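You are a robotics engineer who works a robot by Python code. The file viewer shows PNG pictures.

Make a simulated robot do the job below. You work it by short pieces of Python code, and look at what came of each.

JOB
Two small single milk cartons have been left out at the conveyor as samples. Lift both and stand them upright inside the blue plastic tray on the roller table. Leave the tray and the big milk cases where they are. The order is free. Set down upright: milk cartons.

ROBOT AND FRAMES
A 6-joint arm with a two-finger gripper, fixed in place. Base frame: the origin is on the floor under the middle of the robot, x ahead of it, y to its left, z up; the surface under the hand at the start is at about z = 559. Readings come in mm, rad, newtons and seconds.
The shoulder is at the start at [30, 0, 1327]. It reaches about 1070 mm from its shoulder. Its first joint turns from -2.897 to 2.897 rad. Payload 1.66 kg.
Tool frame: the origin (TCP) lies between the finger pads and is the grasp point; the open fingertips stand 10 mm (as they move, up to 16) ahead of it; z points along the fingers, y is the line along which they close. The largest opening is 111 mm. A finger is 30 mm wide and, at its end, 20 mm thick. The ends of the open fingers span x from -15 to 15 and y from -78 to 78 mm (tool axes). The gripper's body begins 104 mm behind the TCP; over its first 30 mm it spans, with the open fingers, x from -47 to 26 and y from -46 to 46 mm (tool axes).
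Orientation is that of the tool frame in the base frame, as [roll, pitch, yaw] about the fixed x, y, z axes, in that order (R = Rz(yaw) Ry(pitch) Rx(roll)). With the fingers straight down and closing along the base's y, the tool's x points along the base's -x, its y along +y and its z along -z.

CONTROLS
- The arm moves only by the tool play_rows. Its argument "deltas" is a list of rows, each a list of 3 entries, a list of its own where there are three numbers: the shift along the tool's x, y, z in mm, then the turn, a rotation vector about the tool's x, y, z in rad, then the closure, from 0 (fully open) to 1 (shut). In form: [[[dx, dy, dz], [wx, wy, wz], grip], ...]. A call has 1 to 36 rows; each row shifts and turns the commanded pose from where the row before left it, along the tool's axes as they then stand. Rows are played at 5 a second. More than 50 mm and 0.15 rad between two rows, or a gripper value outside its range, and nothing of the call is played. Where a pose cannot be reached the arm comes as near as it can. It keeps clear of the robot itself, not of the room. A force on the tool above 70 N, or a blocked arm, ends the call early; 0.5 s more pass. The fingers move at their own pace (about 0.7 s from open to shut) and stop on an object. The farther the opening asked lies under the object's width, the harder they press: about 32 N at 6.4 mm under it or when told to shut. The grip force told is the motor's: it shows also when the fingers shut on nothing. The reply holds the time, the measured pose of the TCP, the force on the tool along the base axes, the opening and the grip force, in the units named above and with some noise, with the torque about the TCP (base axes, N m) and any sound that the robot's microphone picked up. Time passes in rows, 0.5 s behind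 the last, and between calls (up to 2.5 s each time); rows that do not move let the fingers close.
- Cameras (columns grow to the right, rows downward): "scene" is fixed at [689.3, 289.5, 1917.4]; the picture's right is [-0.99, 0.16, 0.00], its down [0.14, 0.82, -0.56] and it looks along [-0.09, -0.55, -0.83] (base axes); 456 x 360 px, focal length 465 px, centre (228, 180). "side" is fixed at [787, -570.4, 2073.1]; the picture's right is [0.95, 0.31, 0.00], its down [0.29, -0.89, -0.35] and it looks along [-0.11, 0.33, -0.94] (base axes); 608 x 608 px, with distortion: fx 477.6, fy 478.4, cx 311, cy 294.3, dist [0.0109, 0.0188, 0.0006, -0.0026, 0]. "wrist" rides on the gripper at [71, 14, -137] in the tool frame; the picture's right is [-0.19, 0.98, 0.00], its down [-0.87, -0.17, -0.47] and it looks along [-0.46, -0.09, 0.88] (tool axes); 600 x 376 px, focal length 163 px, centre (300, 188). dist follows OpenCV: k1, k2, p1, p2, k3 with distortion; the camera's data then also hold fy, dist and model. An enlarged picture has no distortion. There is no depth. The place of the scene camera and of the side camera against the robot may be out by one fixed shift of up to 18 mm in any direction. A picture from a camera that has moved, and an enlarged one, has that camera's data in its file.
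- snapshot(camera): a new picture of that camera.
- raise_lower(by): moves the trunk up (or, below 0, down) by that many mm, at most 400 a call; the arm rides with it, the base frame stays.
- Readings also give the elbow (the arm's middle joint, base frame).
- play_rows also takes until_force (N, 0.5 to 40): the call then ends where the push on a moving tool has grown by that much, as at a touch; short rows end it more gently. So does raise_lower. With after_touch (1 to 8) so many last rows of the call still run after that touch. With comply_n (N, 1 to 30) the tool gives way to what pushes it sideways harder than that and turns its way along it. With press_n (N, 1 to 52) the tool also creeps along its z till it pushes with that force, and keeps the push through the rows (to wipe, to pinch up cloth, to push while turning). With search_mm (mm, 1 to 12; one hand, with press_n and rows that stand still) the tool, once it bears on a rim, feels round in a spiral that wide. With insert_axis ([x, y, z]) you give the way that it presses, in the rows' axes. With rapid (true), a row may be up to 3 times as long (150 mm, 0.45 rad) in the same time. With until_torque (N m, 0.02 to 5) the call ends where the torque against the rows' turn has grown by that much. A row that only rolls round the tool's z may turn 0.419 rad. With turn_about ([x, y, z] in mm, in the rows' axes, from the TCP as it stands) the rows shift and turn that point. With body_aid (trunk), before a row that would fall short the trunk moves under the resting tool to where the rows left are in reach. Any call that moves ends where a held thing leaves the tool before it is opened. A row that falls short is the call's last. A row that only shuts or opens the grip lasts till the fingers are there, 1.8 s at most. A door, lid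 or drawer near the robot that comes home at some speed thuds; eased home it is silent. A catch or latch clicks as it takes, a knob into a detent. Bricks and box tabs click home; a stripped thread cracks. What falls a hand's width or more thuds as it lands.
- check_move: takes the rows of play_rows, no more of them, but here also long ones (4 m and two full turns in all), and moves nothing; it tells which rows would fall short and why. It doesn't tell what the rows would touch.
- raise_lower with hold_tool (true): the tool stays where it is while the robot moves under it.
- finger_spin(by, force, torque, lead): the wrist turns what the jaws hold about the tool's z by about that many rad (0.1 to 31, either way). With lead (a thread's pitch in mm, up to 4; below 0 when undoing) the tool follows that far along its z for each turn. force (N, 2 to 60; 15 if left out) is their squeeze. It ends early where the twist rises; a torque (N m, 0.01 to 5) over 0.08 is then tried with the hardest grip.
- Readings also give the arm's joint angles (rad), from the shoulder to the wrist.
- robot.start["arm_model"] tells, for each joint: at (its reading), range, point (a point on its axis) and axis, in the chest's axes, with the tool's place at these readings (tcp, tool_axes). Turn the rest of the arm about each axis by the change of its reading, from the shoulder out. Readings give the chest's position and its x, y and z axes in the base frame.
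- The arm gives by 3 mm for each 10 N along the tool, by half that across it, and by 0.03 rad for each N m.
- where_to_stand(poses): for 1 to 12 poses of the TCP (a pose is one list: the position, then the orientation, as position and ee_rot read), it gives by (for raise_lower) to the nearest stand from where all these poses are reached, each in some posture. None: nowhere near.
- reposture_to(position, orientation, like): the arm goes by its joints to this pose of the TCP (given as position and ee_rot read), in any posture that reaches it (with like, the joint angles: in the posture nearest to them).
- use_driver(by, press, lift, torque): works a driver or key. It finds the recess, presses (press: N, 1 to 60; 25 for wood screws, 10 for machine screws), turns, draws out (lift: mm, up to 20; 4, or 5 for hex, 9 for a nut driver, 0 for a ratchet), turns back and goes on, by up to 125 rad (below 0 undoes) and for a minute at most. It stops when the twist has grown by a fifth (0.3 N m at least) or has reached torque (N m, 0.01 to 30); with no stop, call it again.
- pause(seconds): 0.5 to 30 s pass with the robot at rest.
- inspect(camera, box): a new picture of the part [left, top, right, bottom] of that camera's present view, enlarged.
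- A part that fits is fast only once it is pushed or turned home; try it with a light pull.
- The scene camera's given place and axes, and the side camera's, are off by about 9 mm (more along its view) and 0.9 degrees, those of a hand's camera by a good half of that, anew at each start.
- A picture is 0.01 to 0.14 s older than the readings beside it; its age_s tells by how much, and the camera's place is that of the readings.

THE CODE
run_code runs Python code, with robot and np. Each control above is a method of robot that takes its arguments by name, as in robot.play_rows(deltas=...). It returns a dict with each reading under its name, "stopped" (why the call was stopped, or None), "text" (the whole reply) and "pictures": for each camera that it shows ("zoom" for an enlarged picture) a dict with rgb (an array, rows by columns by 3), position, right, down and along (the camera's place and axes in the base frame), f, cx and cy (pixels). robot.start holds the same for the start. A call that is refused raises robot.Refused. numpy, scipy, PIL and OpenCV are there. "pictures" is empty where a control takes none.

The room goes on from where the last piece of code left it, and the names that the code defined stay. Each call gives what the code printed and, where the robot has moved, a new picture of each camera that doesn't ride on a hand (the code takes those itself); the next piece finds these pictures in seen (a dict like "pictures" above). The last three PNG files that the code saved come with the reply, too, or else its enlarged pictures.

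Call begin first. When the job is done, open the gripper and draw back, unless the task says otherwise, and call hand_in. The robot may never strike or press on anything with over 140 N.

Request:
begin()

```text
The code runs in /workdir/runs/start0.
clock: 0.0
position: [293.3, -219.7, 1335.8]
ee_rot: [3.141, 0.0, 3.14]
force: [0.1, 0.8, 0.0]
torque: [0.03, 0.02, -0.01]
gripper_width: 110.9
grip_force: 0.0
joint angles: [0.695, -0.234, 0.0, 1.878, 0.0, 1.571, -0.693]
elbow: [-37.0, 57.5, 1691.4]
trunk travel left (down, up): [-325.0, 265.0]
chest position: [0.9, 0.9, 1328.0]
chest axes: [[1.0, -0.0002, 0.0], [0.0002, 1.0, 0.0], [0.0, 0.0, 1.0]]
at 0 s; pictures: scene, side
```

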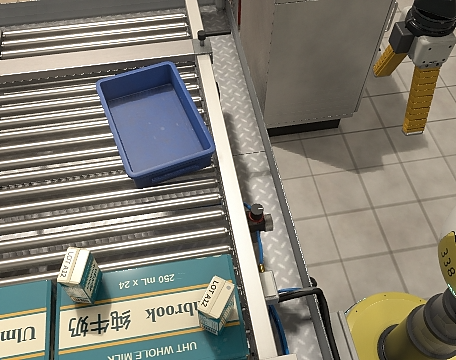

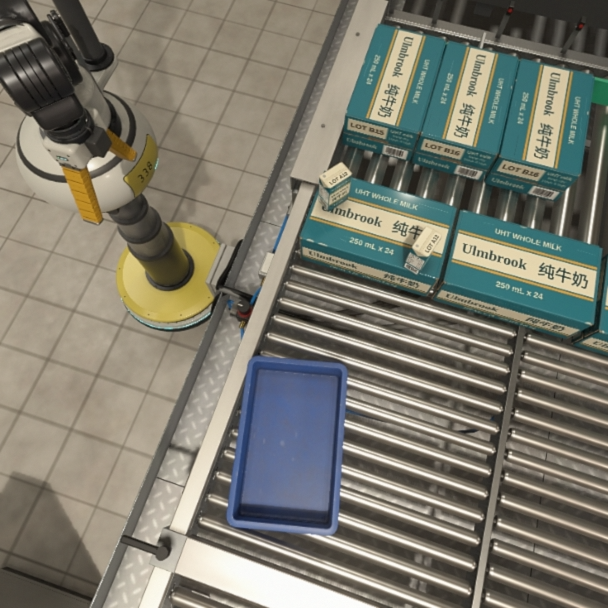

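```python
import numpy as np, json
from PIL import Image
print(robot.start.keys())
print(robot.start['arm_model'])
print(robot.start['text'])
r=robot.inspect(camera='scene',box=[30,220,270,360]); z1=r['pictures']['zoom']; print({k:v for k,v in z1.items() if k!='rgb'}, z1['rgb'].shape)
r=robot.inspect(camera='side',box=[290,140,470,300]); z2=r['pictures']['zoom']; print({k:v for k,v in z2.items() if k!='rgb'}, z2['rgb'].shape)
r=robot.snapshot(camera='wrist'); w=r['pictures']['wrist']; print({k:v for k,v in w.items() if k!='rgb'})
Image.fromarray(z1['rgb']).save('a.png');Image.fromarray(z2['rgb']).save('b.png');Image.fromarray(w['rgb']).save('c.png')
```

```text
dict_keys(['stopped', 'text', 'clock', 'position', 'ee_rot', 'force', 'torque', 'gripper_width', 'grip_force', 'joint angles', 'elbow', 'trunk travel left (down, up)', 'chest position', 'chest axes', 'pictures', 'arm_model'])
{'at': [0.69377, -0.23457, 0.0, 1.87832, 0.0, 1.5708, -0.69359], 'range': [[-2.86234, 2.86234], [-0.90757, 1.46608], [0.0, 0.0], [0.48869, 2.9147], [-2.86234, 2.86234], [-2.00713, 2.00713], [-3.00197, 3.00197]], 'point': [[30.0, 0.0, -167.5], [30.0, 0.0, 0.0], [9.9, 16.7, 109.2], [-36.9, 55.6, 364.1], [216.4, -155.0, 259.5], [293.2, -218.9, 259.5], [293.2, -218.9, 194.5]], 'axis': [[0.0, 0.0, -1.0], [0.0, 0.0, 0.0], [0.0, 0.0, 0.0], [0.0, 0.0, 0.0], [0.7688, -0.6395, 0.0], [0.6395, 0.7688, -0.0001], [0.0, -0.0001, -1.0]], 'slides': [False, False, False, False, False, False, False], 'tcp': [293.2, -219.0, 9.7], 'tool_axes': [[-1.0, 0.0002, 0.0], [0.0002, 1.0, -0.0001], [0.0, -0.0001, -1.0]]}
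clock: 0.0
position: [293.3, -219.7, 1335.8]
ee_rot: [3.141, 0.0, 3.14]
force: [0.1, 0.8, 0.0]
torque: [0.03, 0.02, -0.01]
gripper_width: 110.9
grip_force: 0.0
joint angles: [0.695, -0.234, 0.0, 1.878, 0.0, 1.571, -0.693]
elbow: [-37.0, 57.5, 1691.4]
trunk travel left (down, up): [-325.0, 265.0]
chest position: [0.9, 0.9, 1328.0]
chest axes: [[1.0, -0.0002, 0.0], [0.0002, 1.0, 0.0], [0.0, 0.0, 1.0]]
{'position': array([ 689.3,  289.5, 1917.4]), 'right': array([-0.9866,  0.1631,  0.    ]), 'down': array([ 0.1356,  0.8203, -0.5556]), 'along': array([-0.0906, -0.5482, -0.8314]), 'f': 884.0, 'cx': 376.2, 'cy': 18.0, 'age_s': 0.092} (360, 456, 3)
{'position': array([ 787. , -570.4, 2073.1]), 'right': array([0.9512, 0.3085, 0.    ]), 'down': array([ 0.2891, -0.8913, -0.3494]), 'along': array([-0.1078,  0.3324, -0.937 ]), 'f': 1612.2, 'cx': 70.7, 'cy': 554.3, 'age_s': 0.089} (608, 608, 3)
{'position': array([ 222.1, -205.6, 1473.1]), 'right': array([ 1.913e-01,  9.815e-01, -4.000e-04]), 'down': array([ 0.8644, -0.1683,  0.4736]), 'along': array([ 0.4649, -0.091 , -0.8807]), 'f': 163.1, 'cx': 300.0, 'cy': 188.0, 'age_s': 0.086}
at 0 s; pictures: a.png, b.png, c.png
```

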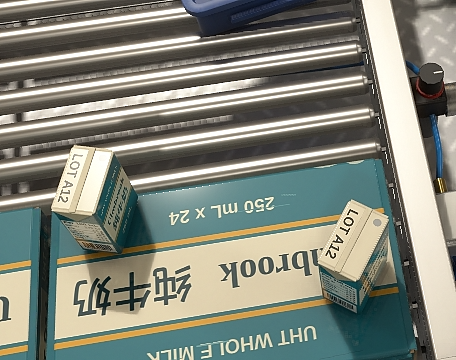

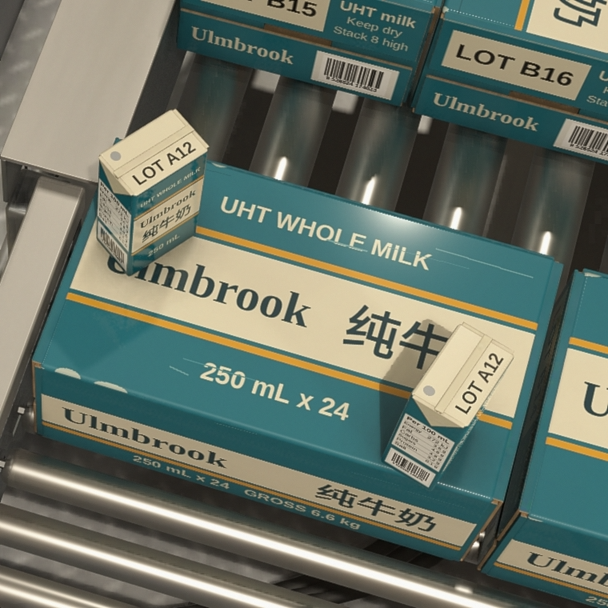

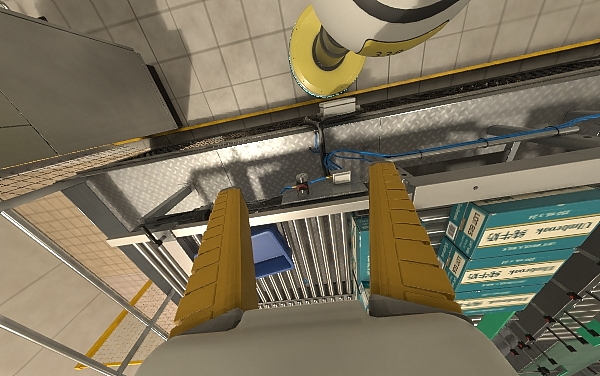

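```python
def zoom(cam,box,fn=None):
    z=robot.inspect(camera=cam,box=box)['pictures']['zoom']
    if fn: Image.fromarray(z['rgb']).save(fn)
    return z
def ray(p,u,v):
    d=np.array(p['along'])+np.array(p['right'])*(u-p['cx'])/p['f']+np.array(p['down'])*(v-p['cy'])/p['f']
    return np.array(p['position'],float),d/np.linalg.norm(d)
def tri(*obs):
    A=np.zeros((3,3));b=np.zeros(3);rs=[]
    for p,u,v in obs:
        o,d=ray(p,u,v);M=np.eye(3)-np.outer(d,d);A+=M;b+=M@o;rs.append((o,M))
    X=np.linalg.solve(A,b)
    return X.round(1),[round(float(np.linalg.norm(M@(X-o))),1) for o,M in rs]
def onz(p,u,v,z):
    o,d=ray(p,u,v);return o+d*(z-o[2])/d[2]
def proj(p,X):
    q=np.array(X)-p['position'];zz=q@p['along']
    return np.array([p['cx']+p['f']*(q@p['right'])/zz,p['cy']+p['f']*(q@p['down'])/zz])
sA=zoom('scene',[170,265,265,340]);sB=zoom('scene',[35,238,130,313])
dA=zoom('side',[300,150,376,226]);dB=zoom('side',[390,210,466,286])
def cat(ims,fn):
    h=max(i.shape[0] for i in ims)
    Image.fromarray(np.hstack([np.pad(i,((0,h-i.shape[0]),(0,0),(0,0))) for i in ims])).save(fn)
cat([sA['rgb'],dA['rgb']],'a.png');cat([sB['rgb'],dB['rgb']],'b.png')
sT=zoom('scene',[60,45,250,195]);dT=zoom('side',[190,345,390,545]);cat([sT['rgb'],dT['rgb']],'c.png')
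```

```text
at 0 s; pictures: a.png, b.png, c.png
```

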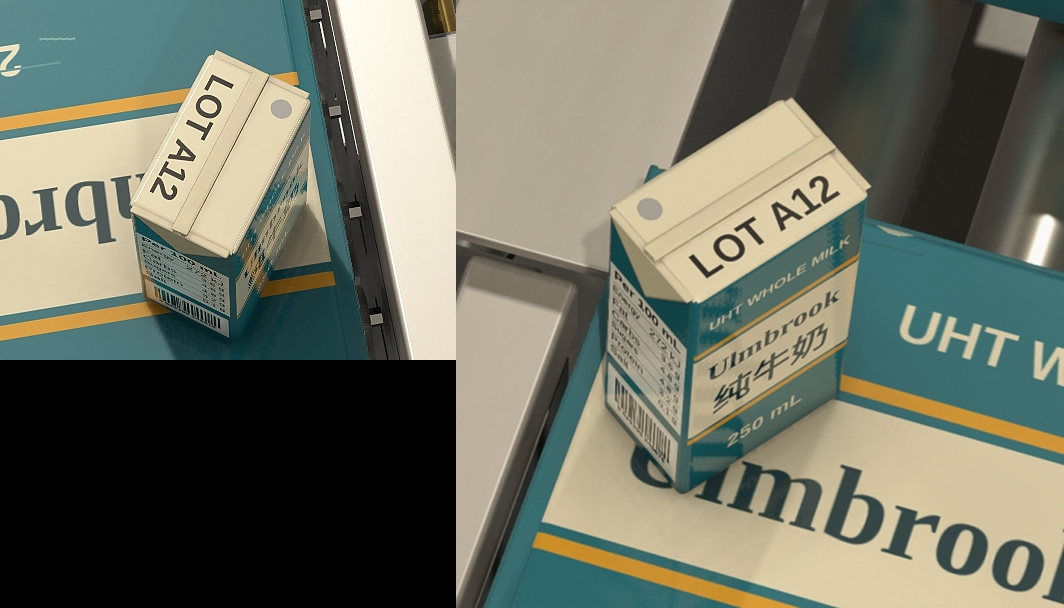

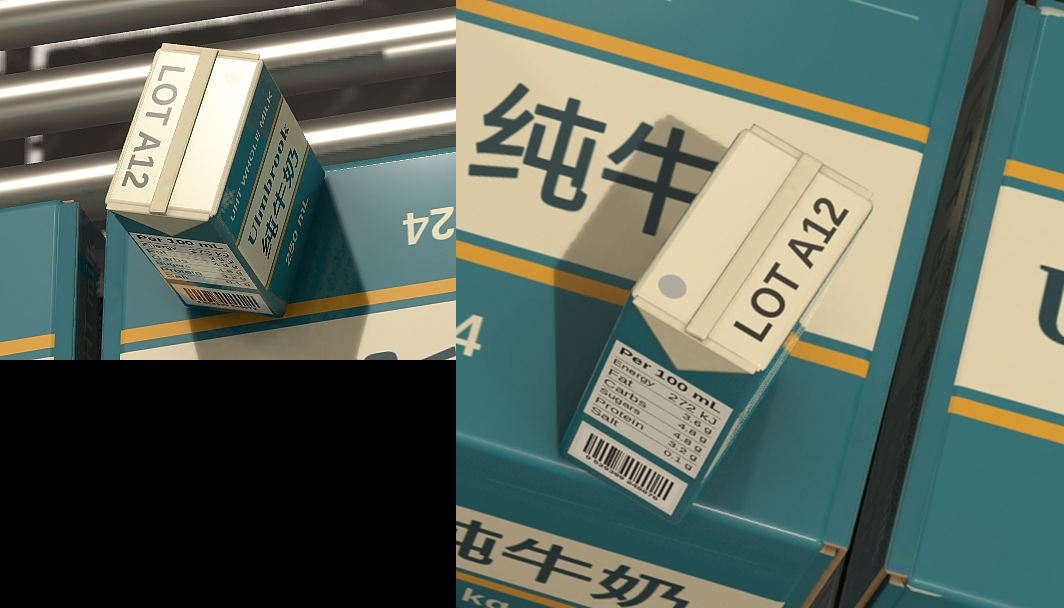

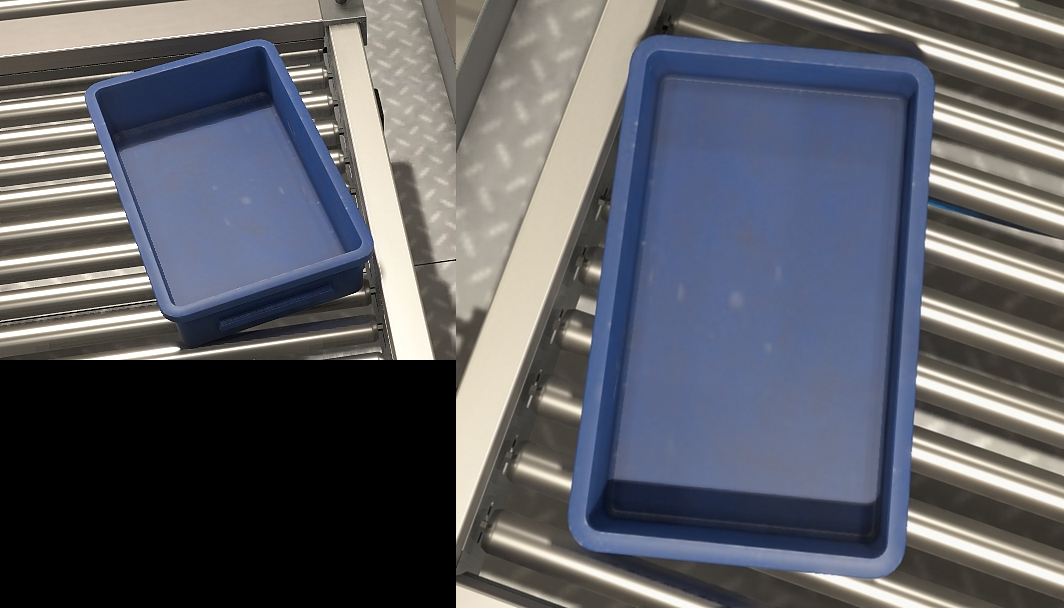

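```python
def T(s,d,pairs):
    out=[]
    for a,b in pairs:
        X,e=tri((s,*a),(d,b[0]-456,b[1]));print(X,e);out.append(X)
    return np.array(out)
print('A');A=T(sA,dA,[((310,95),(612,209)),((217,50),(692,303)),((132,206),(871,187)),((228,257),(790,98)),((281,108),(650,209))])
print('B');B=T(sB,dB,[((262,53),(632,294)),((162,43),(759,373)),((106,207),(874,196)),((211,219),(752,124)),((233,76),(672,287))])
print('tray');Tr=T(sT,dT,[((372,250),(640,42)),((168,317),(930,62)),((88,90),(898,572)),((270,42),(573,543)),((246,201),(736,299))])
for C in (A,B):
    print(C[:4].mean(0),[np.linalg.norm(C[i]-C[(i+1)%4]).round(1) for i in range(4)], np.degrees(np.arctan2(*(C[2]-C[1]+C[3]-C[0])[[1,0]])))
```

```text
A
[ 625.3   12.1 1185.6] [7.4, 7.4]
[ 654.6   -9.3 1185.3] [7.1, 7.1]
[ 690.5   40.8 1186.2] [7.3, 7.3]
[ 661.2   62.4 1185. ] [7.6, 7.6]
[ 635.6   15.2 1186. ] [7.7, 7.7]
B
[ 859.   -90.7 1187.1] [8.4, 8.4]
[ 895.1 -101.4 1185.2] [8.2, 8.2]
[ 912.5  -41.9 1184.6] [8.4, 8.4]
[ 877.   -31.5 1185. ] [8.1, 8.1]
[ 869.   -84.4 1185.2] [9.0, 9.0]
tray
[ 598.8 -385.6 1037.1] [10.7, 10.7]
[ 802.2 -334.7 1039.8] [10.5, 10.5]
[ 876.5 -658.3 1033.6] [9.9, 9.9]
[ 670.7 -707.7 1030.1] [9.5, 9.5]
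[ 719.  -529.3  966.6] [11.6, 11.6]
[ 657.9     26.5   1185.525] [np.float64(36.3), np.float64(61.6), np.float64(36.4), np.float64(61.8)] 54.4299456172846
[ 885.9    -66.375 1185.475] [np.float64(37.7), np.float64(62.0), np.float64(37.0), np.float64(61.9)] 73.39379708306181
at 0 s; pictures: none, as the robot has not moved
```

```python
from scipy.spatial.transform import Rotation as Ro, Slerp
def Rt(az,t):
    az,t=np.radians(az),np.radians(t)
    z=np.array([np.sin(t)*np.cos(az),np.sin(t)*np.sin(az),-np.cos(t)]);y=np.array([-np.sin(az),np.cos(az),0])
    return np.column_stack([np.cross(y,z),y,z])
def eul(R): return Ro.from_matrix(R).as_euler('xyz')
S={'r':robot.start,'g':0.0}
def cur():
    r=S['r'];return np.array(r['position'],float),Ro.from_euler('xyz',r['ee_rot']).as_matrix()
def rows_to(p0,R0,p1,R1,g,step=30,astep=0.1,ease=True):
    p1=np.array(p1,float);rv=Ro.from_matrix(R0.T@R1).as_rotvec()
    n=max(1,int(np.ceil(max(np.linalg.norm(p1-p0)/step,np.linalg.norm(rv)/astep))))
    w=np.ones(n)
    if ease and n>=3: w=np.r_[0.33,0.67,np.ones(n-1),0.67,0.33]
    w=w/w.sum();rows=[];R=R0.copy()
    for k in w:
        rows.append([(R.T@(p1-p0)*k).tolist(),(rv*k).tolist(),float(g)]);R=R@Ro.from_rotvec(rv*k).as_matrix()
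    return rows
def show(r):
    print({k:r.get(k) for k in ['stopped','position','ee_rot','force','torque','gripper_width','grip_force','joint angles','chest position']})
    for l in r['text'].split('\n'):
        if any(s in l.lower() for s in ['sound','short','heard','stop']): print('  >>',l)
def play(rows,**kw):
    r=robot.play_rows(deltas=rows,**kw);S['r']=r;S['g']=rows[-1][2];show(r);return r
def move(p,R=None,g=None,step=30,astep=0.1,ease=True,**kw):
    p0,R0=cur();R=R0 if R is None else R;g=S['g'] if g is None else g
    rows=rows_to(p0,R0,p,R,g,step,astep,ease);assert len(rows)<=36,len(rows)
    return play(rows,**kw)
def chk(ways):
    p0,R0=cur();rows=[]
    for p,R in ways:
        rows+=rows_to(p0,R0,p,R,S['g'],1000,3,False);p0=np.array(p,float);R0=R
    print(robot.check_move(deltas=rows)['text'])
for name,p,az in [('A',(658,26,1158),-36),('B',(886,-66,1158),-17),('Bup',(886,-66,1230),-17),('P1',(715,-450,1045),-33),('P2',(735,-570,1045),-39),('P2up',(735,-570,1200),-39)]:
    for t in (0,15,25,35,45):
        r=robot.where_to_stand(poses=[list(p)+eul(Rt(az,t)).tolist()]);print(name,t,r['text'][:150].replace('\n',' | '))
```

```text
A 0 by: 0.0
A 15 by: 0.0
A 25 by: 0.0
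A 35 by: 0.0
A 45 by: 0.0
B 0 by: None
B 15 by: None
B 25 by: 0.0
B 35 by: 0.0
B 45 by: 0.0
Bup 0 by: None
Bup 15 by: None
Bup 25 by: 100.0
Bup 35 by: 100.0
Bup 45 by: 0.0
P1 0 by: None
P1 15 by: 0.0
P1 25 by: 0.0
P1 35 by: 0.0
P1 45 by: 0.0
P2 0 by: None
P2 15 by: None
P2 25 by: None
P2 35 by: 0.0
P2 45 by: -100.0
P2up 0 by: None
P2up 15 by: None
P2up 25 by: None
P2up 35 by: 0.0
P2up 45 by: 0.0
at 0 s; pictures: scene, side
```

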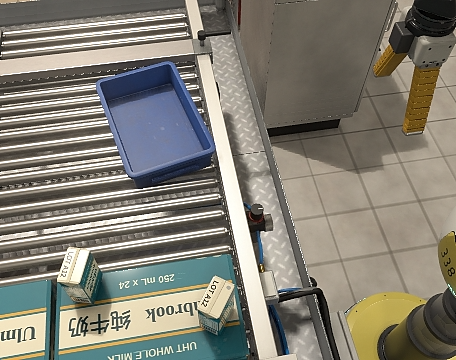

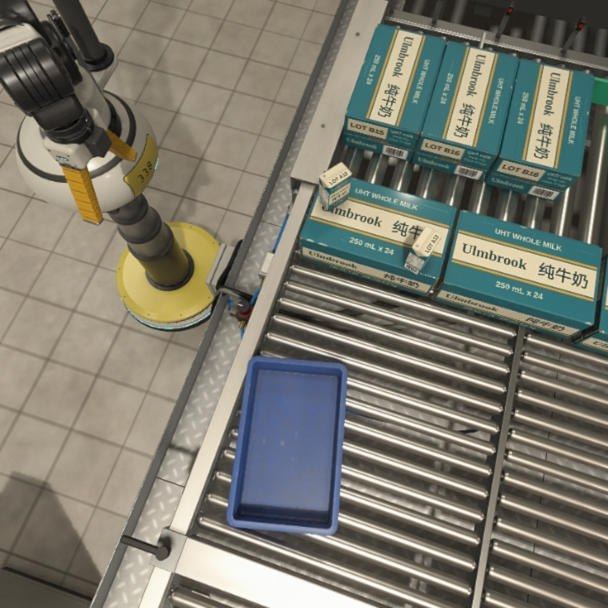

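```python
def snap(fn=None,scale=2):
    w=robot.snapshot(camera='wrist')['pictures']['wrist']
    if fn: Image.fromarray(w['rgb']).resize((600*scale,376*scale),Image.LANCZOS).save(fn)
    return w
chk([((680,-460,1230),Rt(-35,15))])
move((680,-460,1230),Rt(-35,15))
w1=snap('a.png')
print([proj(w1,x).round() for x in Tr])
```

```text
every row is in reach
{'stopped': None, 'position': [679.3, -458.2, 1231.7], 'ee_rot': [-3.137, 0.262, 2.536], 'force': [-0.6, 0.5, 0.3], 'torque': [-0.01, 0.01, -0.01], 'gripper_width': 110.9, 'grip_force': 0.1, 'joint angles': [0.614, 0.911, 0.0, 1.819, -0.002, 1.312, -0.009], 'chest position': [0.7, 1.1, 1328.0]}
[array([290.,  32.]), array([391., 113.]), array([297., 212.]), array([225., 186.]), array([287., 138.])]
at 4 s; pictures: scene, side, a.png
```

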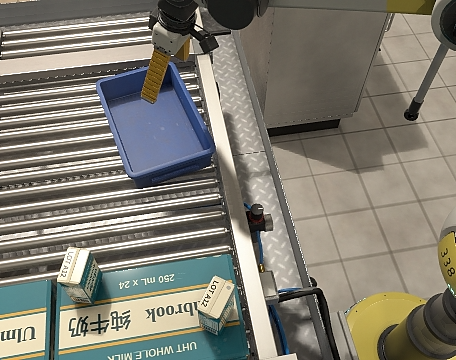

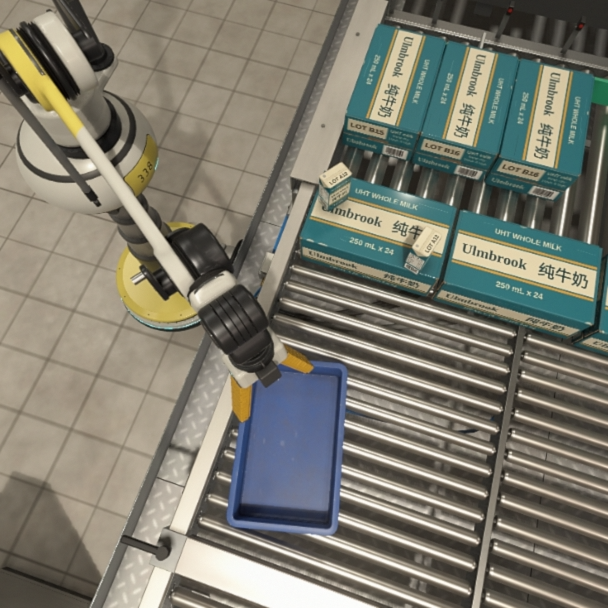

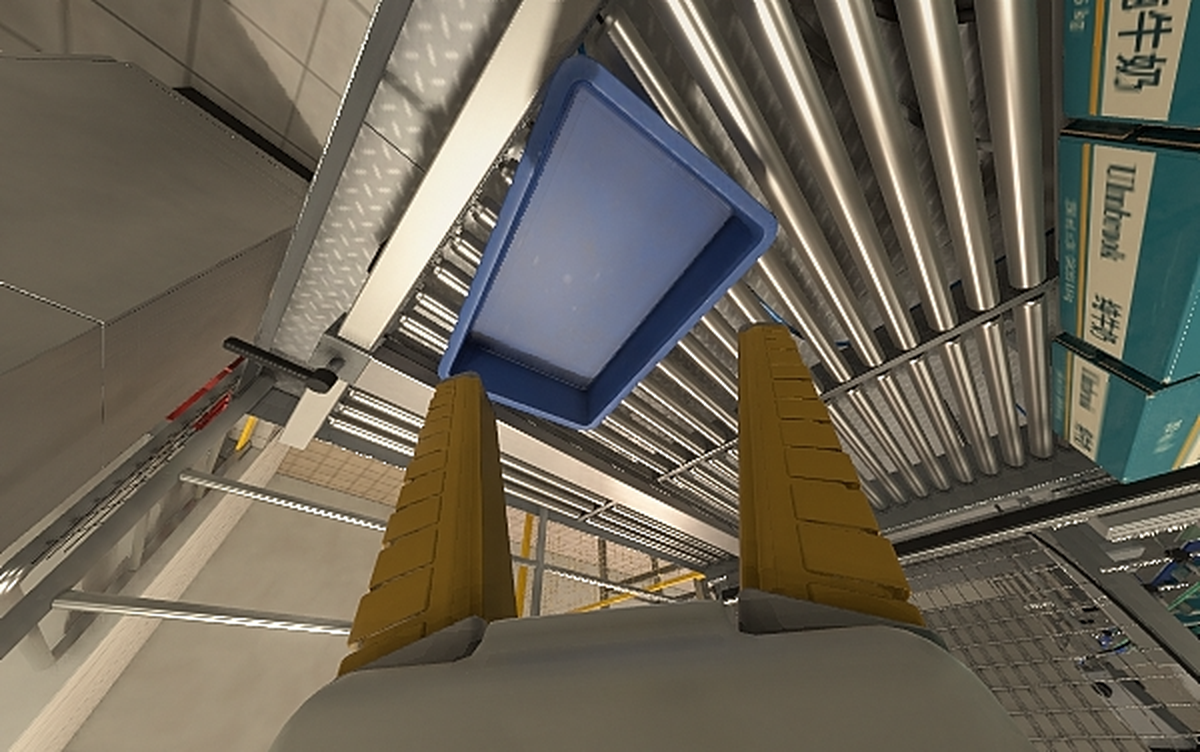

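```python
wT=zoom('wrist',[140,20,460,220],'a.png')
RA=Rt(-36,38)
chk([((600,-100,1300),Rt(-30,15)),((610,60,1260),Rt(-36,15))])
move((600,-100,1310),Rt(-30,15))
move((640,40,1260),Rt(-36,15))
w2=snap('b.png')
c=proj(w2,A[:4].mean(0));print(c)
wA1=zoom('wrist',[int(c[0]-80),int(c[1]-55),int(c[0]+80),int(c[1]+45)],'c.png')
print([proj(wA1,x).round() for x in A])
```

```text
every row is in reach
{'stopped': None, 'position': [602.4, -101.0, 1310.6], 'ee_rot': [3.136, 0.266, 2.611], 'force': [0.4, 0.9, 0.5], 'torque': [0.01, 0.04, 0.0], 'gripper_width': 110.9, 'grip_force': 0.1, 'joint angles': [0.134, 0.274, 0.0, 1.974, -0.099, 1.323, 0.408], 'chest position': [1.0, 0.8, 1328.0]}
{'stopped': None, 'position': [639.7, 40.4, 1258.7], 'ee_rot': [3.141, 0.253, 2.516], 'force': [0.9, 0.5, -0.2], 'torque': [0.03, 0.01, 0.0], 'gripper_width': 110.9, 'grip_force': 0.0, 'joint angles': [-0.138, 0.44, 0.0, 2.068, -0.178, 1.388, 0.778], 'chest position': [0.9, 0.9, 1328.0]}
[300.99512857 162.46993084]
[array([209., 182.]), array([235., 261.]), array([391., 234.]), array([383., 147.]), array([237., 194.])]
at 10 s; pictures: scene, side, a.png, b.png, c.png
```

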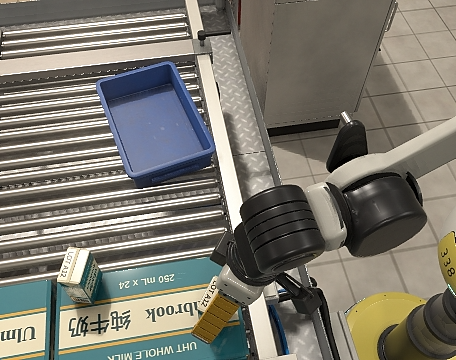

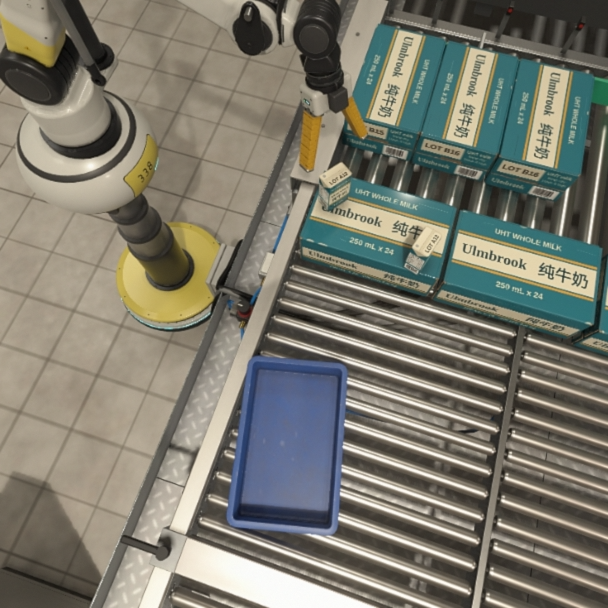

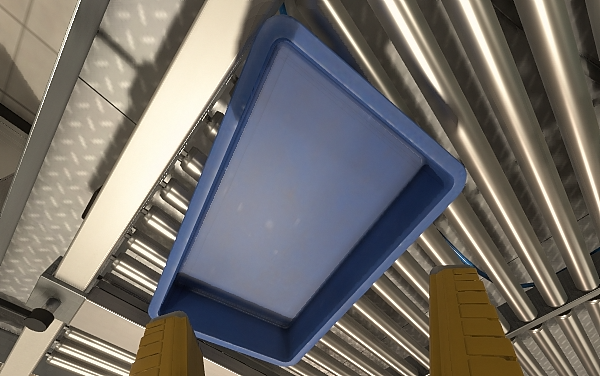

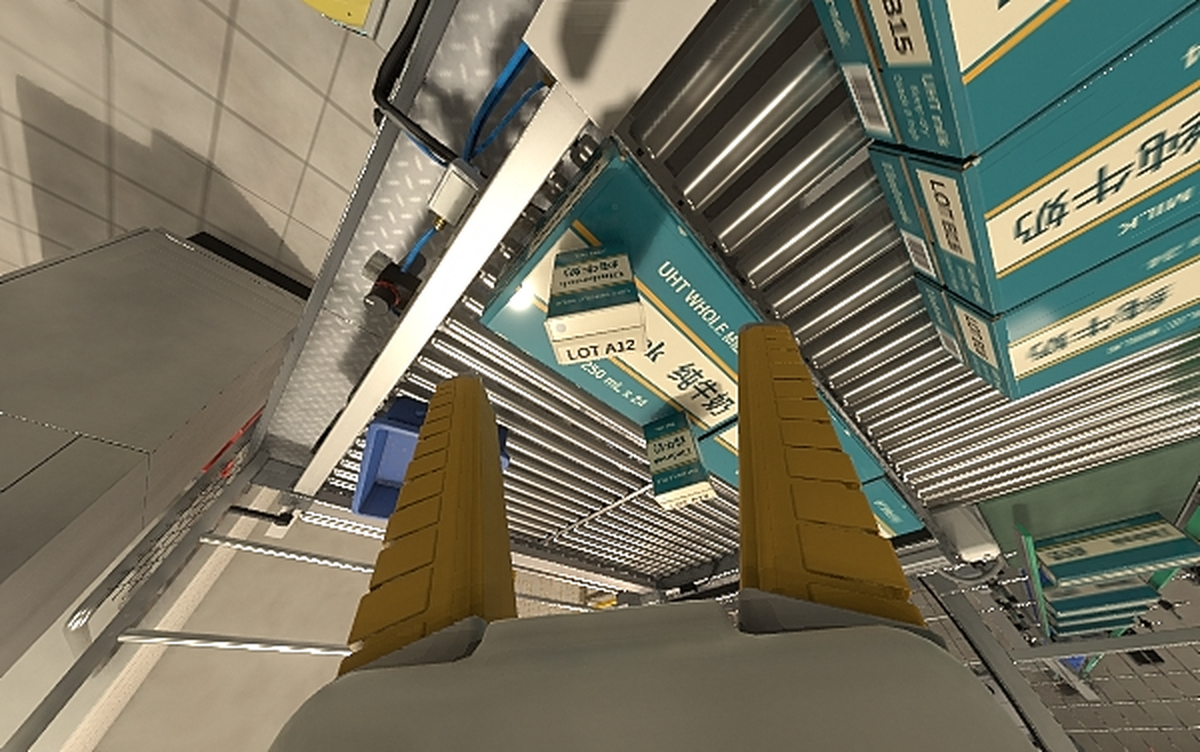

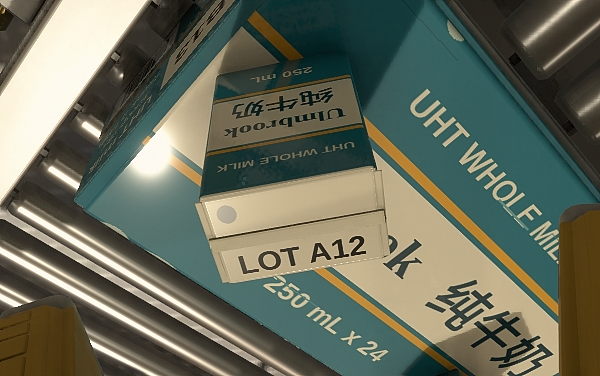

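```python
obsA1=[(196,203),(223,283),(389,256),(381,168),(226,214)]
print(np.array([onz(wA1,*o,1185) for o in obsA1]).round(1))
gA=np.array([661,20,1152.])
pre=gA-RA[:,2]*95
chk([(pre,RA),(gA,RA)])
move(pre,RA,step=20,astep=0.07)
w3=snap('b.png')
c=proj(w3,A[:4].mean(0)-[0,0,30]);print(c)
wA2=zoom('wrist',[int(c[0]-90),int(c[1]-56),int(c[0]+90),int(c[1]+57)],'c.png')
print([proj(wA2,x).round() for x in A])
```

```text
[[ 627.4    1.9 1185. ]
 [ 658.5  -21.4 1185. ]
 [ 698.9   32.7 1185. ]
 [ 666.8   56.6 1185. ]
 [ 638.4    5.4 1185. ]]
every row is in reach
{'stopped': None, 'position': [612.6, 52.3, 1228.6], 'ee_rot': [3.138, 0.672, 2.514], 'force': [-0.3, 0.2, 0.1], 'torque': [-0.01, -0.03, 0.03], 'gripper_width': 110.9, 'grip_force': 0.4, 'joint angles': [-0.305, 0.386, 0.0, 2.382, -0.565, 1.187, 1.044], 'chest position': [0.8, 0.8, 1328.0]}
[301.37780444 156.46007162]
[array([225., 242.]), array([246., 280.]), array([386., 257.]), array([387., 211.]), array([251., 247.])]
at 12 s; pictures: scene, side, b.png, c.png
```

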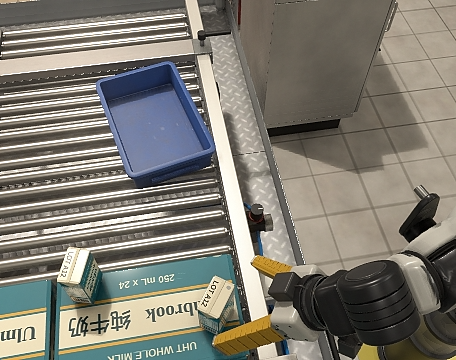

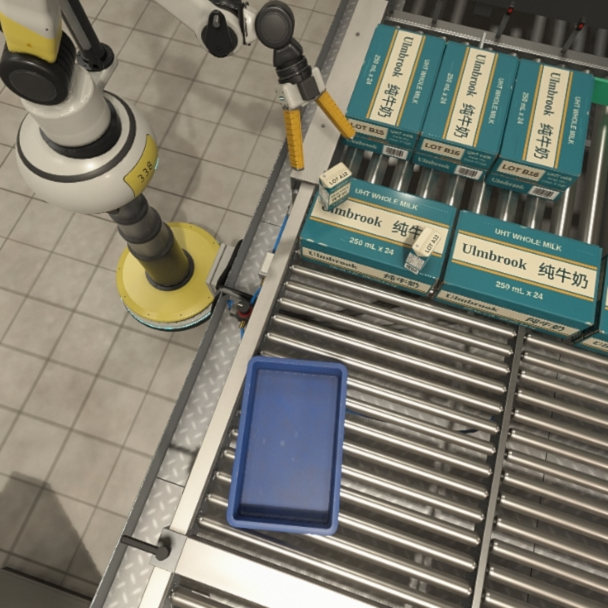

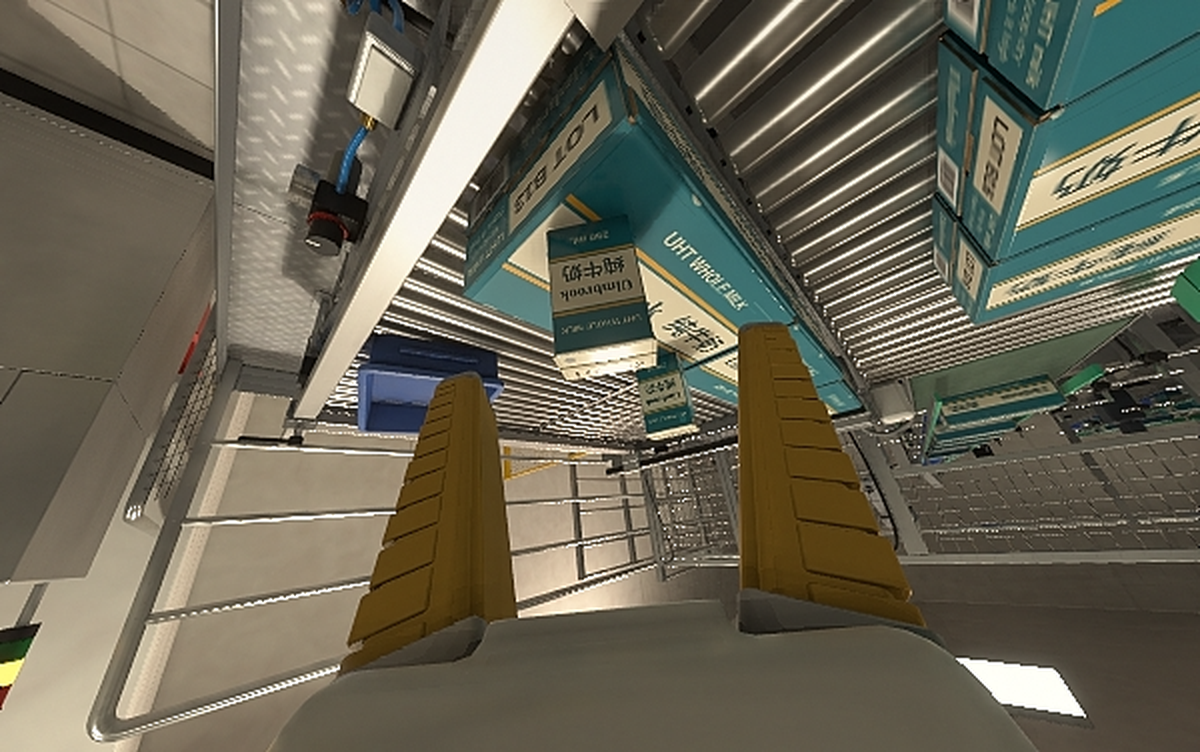

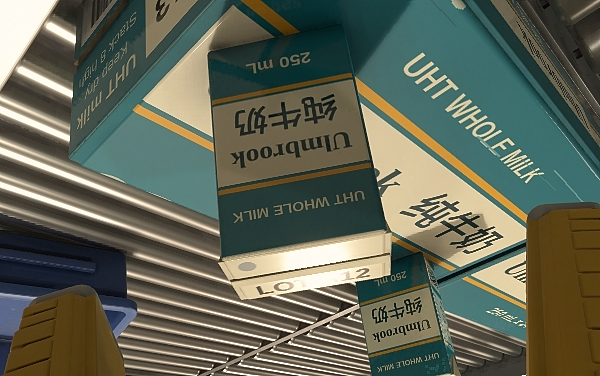

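```python
obsA2=[(219,262),(241,300),(389,275),(391,230),(247,266)]
Aw=[]
for a,b in zip(obsA1+[(217,74),(349,55)],obsA2+[(208,52),(343,25)]):
    X,e=tri((wA1,*a),(wA2,*b));print(X,e);Aw.append(X)
Aw=np.array(Aw);C=Aw
print(C[:4].mean(0),[np.linalg.norm(C[i]-C[(i+1)%4]).round(1) for i in range(4)], np.degrees(np.arctan2(*(C[2]-C[1]+C[3]-C[0])[[1,0]])))
import cv2
wf=zoom('wrist',[200,120,420,258])
p,R=cur();im=cv2.resize(wf['rgb'],None,fx=2,fy=2,interpolation=cv2.INTER_CUBIC)
for sx in (15,-15):
  for y in (-78,-55.5,55.5,78):
    u=proj(wf,p+R@[sx,y,10])*2;cv2.circle(im,tuple(int(round(a)) for a in u),3,(255,0,0) if sx>0 else (0,255,0),-1)
Image.fromarray(im).save('a.png')
```

```text
[ 625.6    6.3 1191.6] [0.8, 0.8]
[ 655.3  -15.7 1192.3] [0.7, 0.7]
[ 694.5   36.6 1192. ] [1.2, 1.2]
[ 664.1   59.4 1191.1] [1.2, 1.2]
[ 636.2   10.1 1192.1] [0.9, 0.9]
[ 625.4    9.5 1084.7] [0.8, 0.8]
[ 667.1   57.2 1079.1] [0.6, 0.6]
[ 659.875   21.65  1191.75 ] [np.float64(37.0), np.float64(65.4), np.float64(38.0), np.float64(65.6)] 53.602670237952196
at 12 s; pictures: a.png
```

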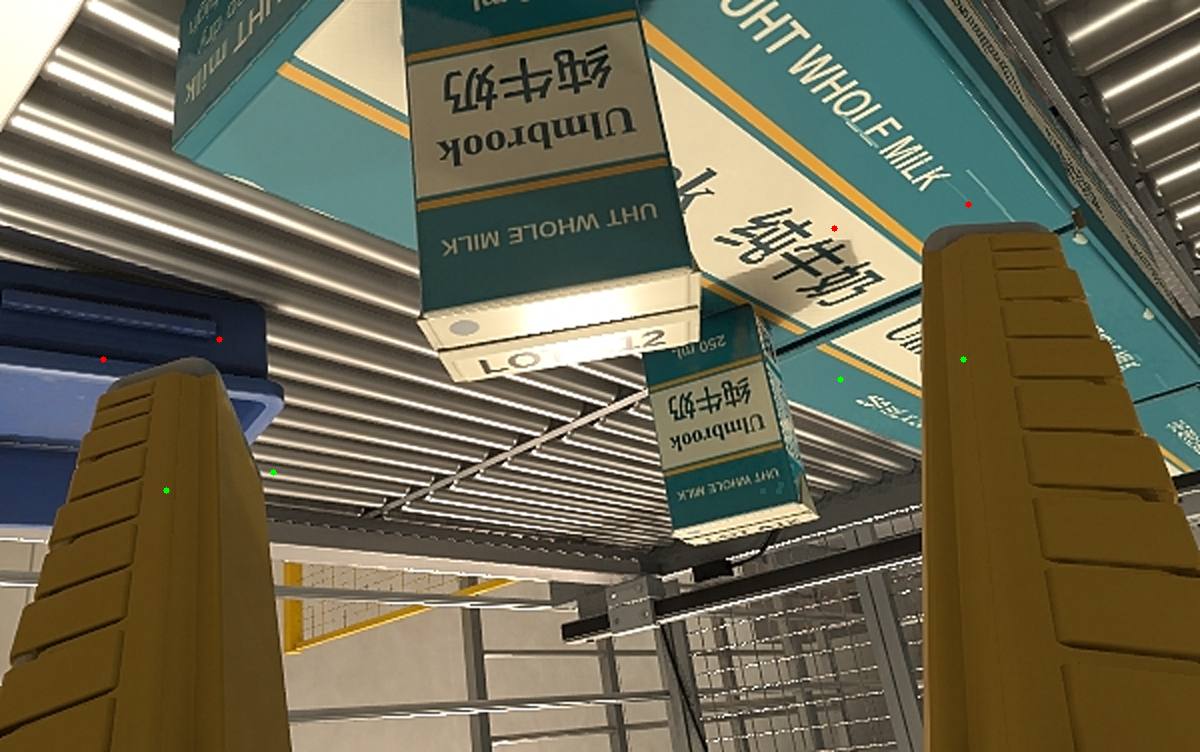

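```python
ims=[]
views=[]
def look(X,hw=70,hh=44):
    w=snap();c=proj(w,X);c=np.clip(c,[hw,hh],[600-hw,376-hh])
    z=zoom('wrist',[int(c[0]-hw),int(c[1]-hh),int(c[0]+hw),int(c[1]+hh)]);return z
def toolpose(pic):
    return cur()
move((660,20,1262),Rt(35,0),step=25,astep=0.12)
wA3=look(Aw[:4].mean(0)-[0,0,15],80,50)
move((660,20,1262),Rt(-100,0),step=25,astep=0.14)
wA4=look(Aw[:4].mean(0)-[0,0,15],80,50)
for z,fn in((wA3,'a.png'),(wA4,'b.png')):
    Image.fromarray(z['rgb']).resize((1200,752),Image.LANCZOS).save(fn);print([(proj(z,x)*2).round() for x in Aw])
```

```text
{'stopped': None, 'position': [660.8, 21.2, 1262.3], 'ee_rot': [3.136, -0.002, -2.529], 'force': [-0.5, 0.4, 0.5], 'torque': [0.01, -0.01, 0.01], 'gripper_width': 110.9, 'grip_force': 0.2, 'joint angles': [-0.033, 0.595, 0.0, 1.944, 0.002, 1.574, -0.578], 'chest position': [1.0, 0.7, 1328.0]}
{'stopped': None, 'position': [659.7, 22.4, 1262.2], 'ee_rot': [3.138, 0.006, 1.393], 'force': [0.2, -0.4, -0.6], 'torque': [0.01, 0.0, -0.03], 'gripper_width': 110.9, 'grip_force': 0.2, 'joint angles': [-0.035, 0.588, 0.0, 1.948, -0.005, 1.567, 1.784], 'chest position': [1.1, 1.0, 1328.0]}
[array([608., 187.]), array([416., 300.]), array([605., 598.]), array([785., 507.]), array([602., 258.]), array([619., 114.]), array([717., 342.])]
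[array([465., 546.]), array([656., 594.]), array([769., 257.]), array([547., 192.]), array([509., 511.]), array([499., 359.]), array([580., 113.])]
at 20 s; pictures: scene, side, a.png, b.png
```

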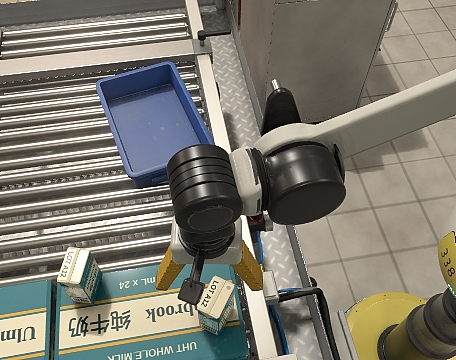

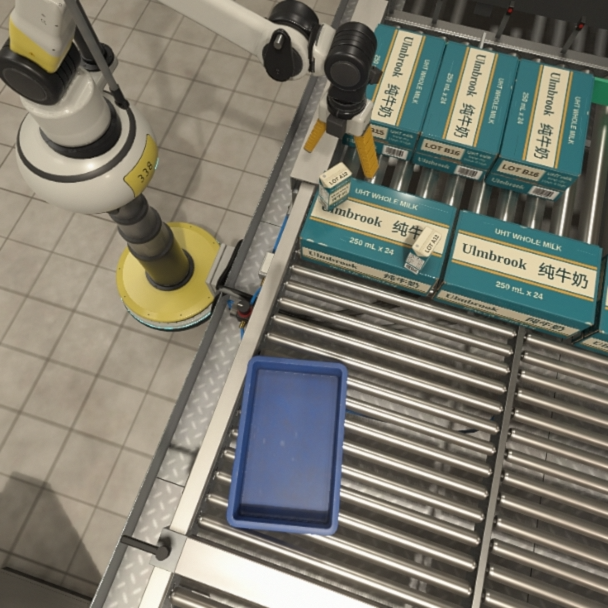

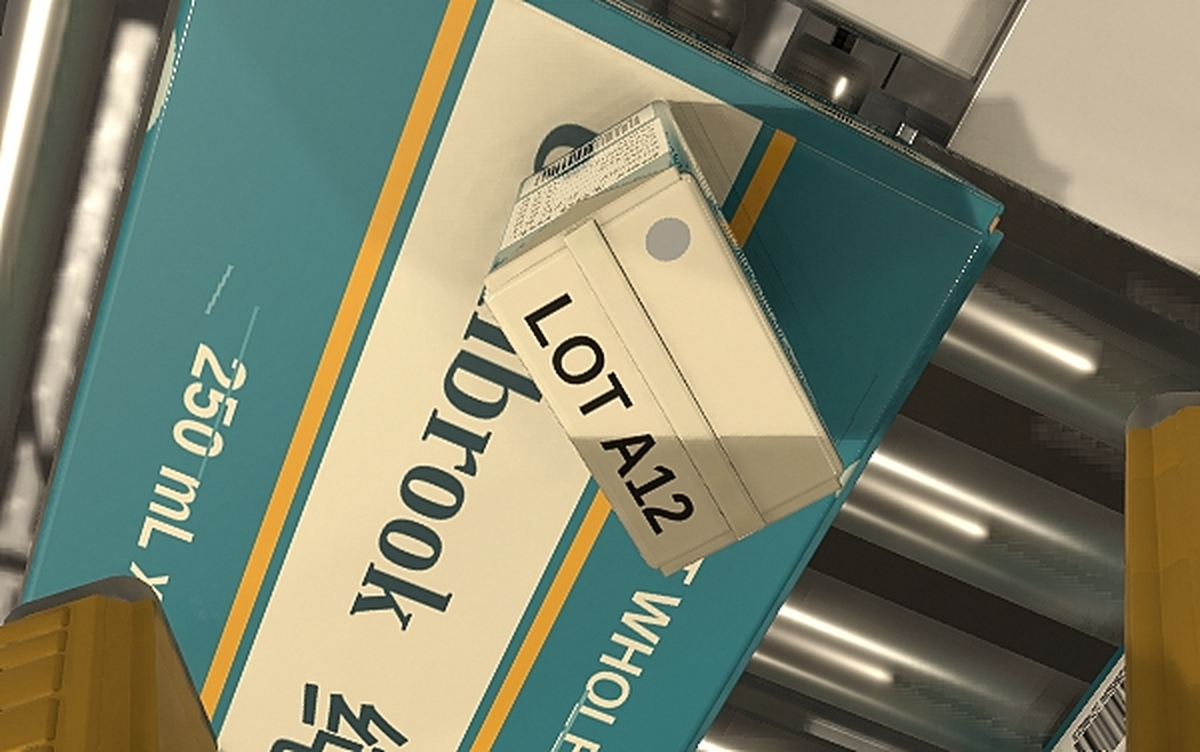

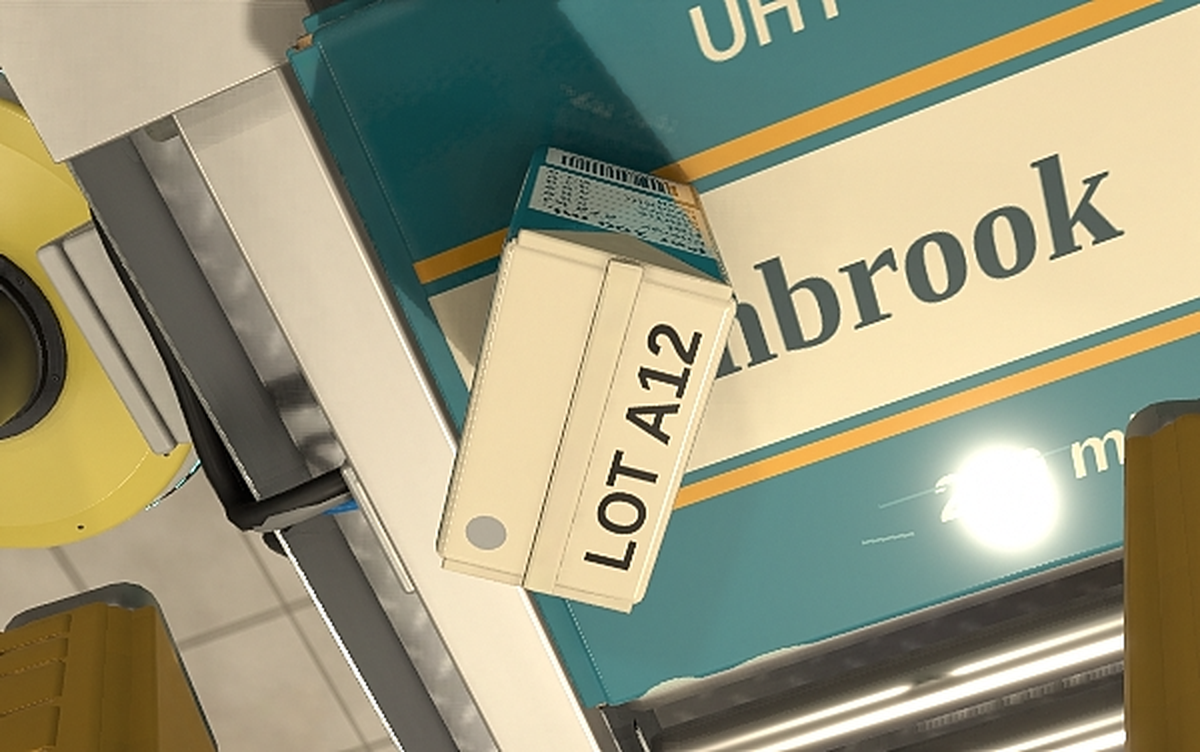

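```python
from scipy.optimize import least_squares
obs=[] # (cam, pic, name, u, v)
def add(cam,pic,pre,pts,sc=1,du=0):
    for i,q in enumerate(pts):
        if q is not None: obs.append((cam,pic,pre+str(i),(q[0]-du)/sc,q[1]/sc))
add('w',wA1,'A',obsA1+[(217,74),(349,55)]);add('w',wA2,'A',obsA2+[(208,52),(343,25)])
add('w',wA3,'A',[(678,168),(485,280),(666,576),(843,487),(668,240),(660,100)],2)
add('w',wA4,'A',[(443,567),(631,612),(733,287),(520,229),(485,533),None,(545,146)],2)
add('s',sA,'A',[(310,95),(217,50),(132,206),(228,257),(281,108),None,(229,338)]);add('d',dA,'A',[(612,209),(692,303),(871,187),(790,98),(650,209)],1,456)
add('s',sB,'B',[(262,53),(162,43),(106,207),(211,219),(233,76)]);add('d',dB,'B',[(632,294),(759,373),(874,196),(752,124),(672,287)],1,456)
add('s',sT,'T',[(372,250),(168,317),(88,90),(270,42),(246,201)]);add('d',dT,'T',[(640,42),(930,62),(898,572),(573,543),(736,299)],1,456)
add('w',wT,'T',[(279,16),(466,174),(293,364),None,(269,224)])
def corr(pic,e):
    M=np.column_stack([pic['right'],pic['down'],pic['along']]);q=dict(pic)
    q['position']=np.array(pic['position'])+M@e[:3];M2=M@Ro.from_rotvec(e[3:]).as_matrix()
    q['right'],q['down'],q['along']=M2.T;return q
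def BA():
    names=sorted({o[2] for o in obs});X0=[tri(*[(o[1],o[3],o[4]) for o in obs if o[2]==n])[0] for n in names]
    ci={'w':0,'s':6,'d':12}
    def res(x,raw=False):
        out=[]
        for cam,pic,n,u,v in obs:
            k=18+3*names.index(n);q=corr(pic,x[ci[cam]:ci[cam]+6]);X=x[k:k+3]
            out+=list((proj(q,X)-[u,v])*np.linalg.norm(X-q['position'])/q['f']/(3 if n[0]=='T' else 1))
        if raw: return np.array(out)
        return np.r_[out,x[:6]/[5,5,8,.009,.009,.009],x[6:12]/[12,12,15,.015,.015,.015],x[12:18]/[12,12,15,.015,.015,.015]]
    s=least_squares(res,np.r_[np.zeros(18),np.ravel(X0)],x_scale=np.r_[[1,1,1,.002,.002,.002]*3,np.ones(3*len(names))])
    print('rms',res(s.x,True).std());print(s.x[:18].reshape(3,6).round(4))
    return {k:s.x[v:v+6] for k,v in ci.items()},{n:s.x[18+3*i:21+3*i] for i,n in enumerate(names)}
np.set_printoptions(suppress=True)
E,P=BA()
for n in P: print(n,P[n].round(1))
def box(k):
    C=np.array([P[k+str(i)] for i in range(4)])
    print(k,C.mean(0).round(1),[float(np.linalg.norm(C[i]-C[(i+1)%4]).round(1)) for i in range(4)], np.degrees(np.arctan2(*(C[2]-C[1]+C[3]-C[0])[[1,0]])).round(1));return C
for k in 'ABT': box(k)
```

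```text
rms 0.7872089977016782
[[-4.9687 -2.8838  6.3799  0.0108  0.001   0.    ]
 [ 4.248  -9.393   1.268  -0.0027  0.0117 -0.0013]
 [-1.9953  0.2651 -6.4562 -0.0004  0.0022 -0.0015]]
A0 [ 618.5    9.4 1190.9]
A1 [ 647.3  -11.9 1190.5]
A2 [ 683.7   38.1 1191. ]
A3 [ 654.9   59.5 1190.5]
A4 [ 628.8   12.7 1191.1]
A5 [ 618.3   11.2 1087.4]
A6 [ 655.4   58.6 1087.6]
B0 [ 851.9  -93.9 1190.9]
B1 [ 887.9 -104.7 1188.9]
B2 [ 905.4  -45.4 1188.6]
B3 [ 870.   -34.9 1189.1]
B4 [ 862.   -87.6 1188.9]
T0 [ 590.8 -387.  1038.7]
T1 [ 793.4 -339.2 1035.8]
T2 [ 868.5 -662.2 1031.6]
T3 [ 661.  -712.9 1026.3]
T4 [ 709.5 -533.8  964.5]
A [ 651.1   23.8 1190.7] [35.9, 61.9, 35.9, 61.8] 54.0
B [ 878.8  -69.7 1189.3] [37.7, 61.9, 36.9, 61.8] 73.2
T [ 728.4 -525.3 1033.1] [208.2, 331.7, 213.7, 333.6] -77.4
at 20 s; pictures: none, as the robot has not moved
```

```python
RA=Rt(-36,38);gA=np.array([651.1,23.8,1157.])
pre=gA-RA[:,2]*85+[0,0,10]
move(pre,RA,step=20,astep=0.1)
move(gA-RA[:,2]*40,RA,step=15)
move(gA,RA,step=8,until_force=6)
w=snap('a.png')
s1=zoom('scene',[160,255,290,358]);d1=zoom('side',[270,110,390,230]);cat([s1['rgb'],d1['rgb']],'b.png')
```

```text
{'stopped': None, 'position': [608.4, 52.7, 1233.7], 'ee_rot': [3.138, 0.66, 2.512], 'force': [-1.1, 0.7, -0.3], 'torque': [-0.02, -0.02, 0.02], 'gripper_width': 110.9, 'grip_force': 0.1, 'joint angles': [-0.302, 0.361, 0.0, 2.365, -0.553, 1.192, 1.038], 'chest position': [0.7, 0.9, 1328.0]}
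{'stopped': None, 'position': [630.3, 37.8, 1188.5], 'ee_rot': [-3.136, 0.66, 2.517], 'force': [0.1, 0.2, 0.3], 'torque': [0.02, 0.02, 0.02], 'gripper_width': 110.9, 'grip_force': 0.0, 'joint angles': [-0.264, 0.497, 0.0, 2.47, -0.546, 1.176, 1.002], 'chest position': [0.9, 0.8, 1328.0]}
{'stopped': None, 'position': [652.6, 23.0, 1157.2], 'ee_rot': [-3.139, 0.671, 2.516], 'force': [0.4, 0.7, 0.0], 'torque': [0.02, 0.01, 0.01], 'gripper_width': 110.9, 'grip_force': 0.3, 'joint angles': [-0.227, 0.599, 0.0, 2.532, -0.538, 1.15, 0.972], 'chest position': [1.2, 0.9, 1328.0]}
at 28 s; pictures: scene, side, a.png, b.png
```

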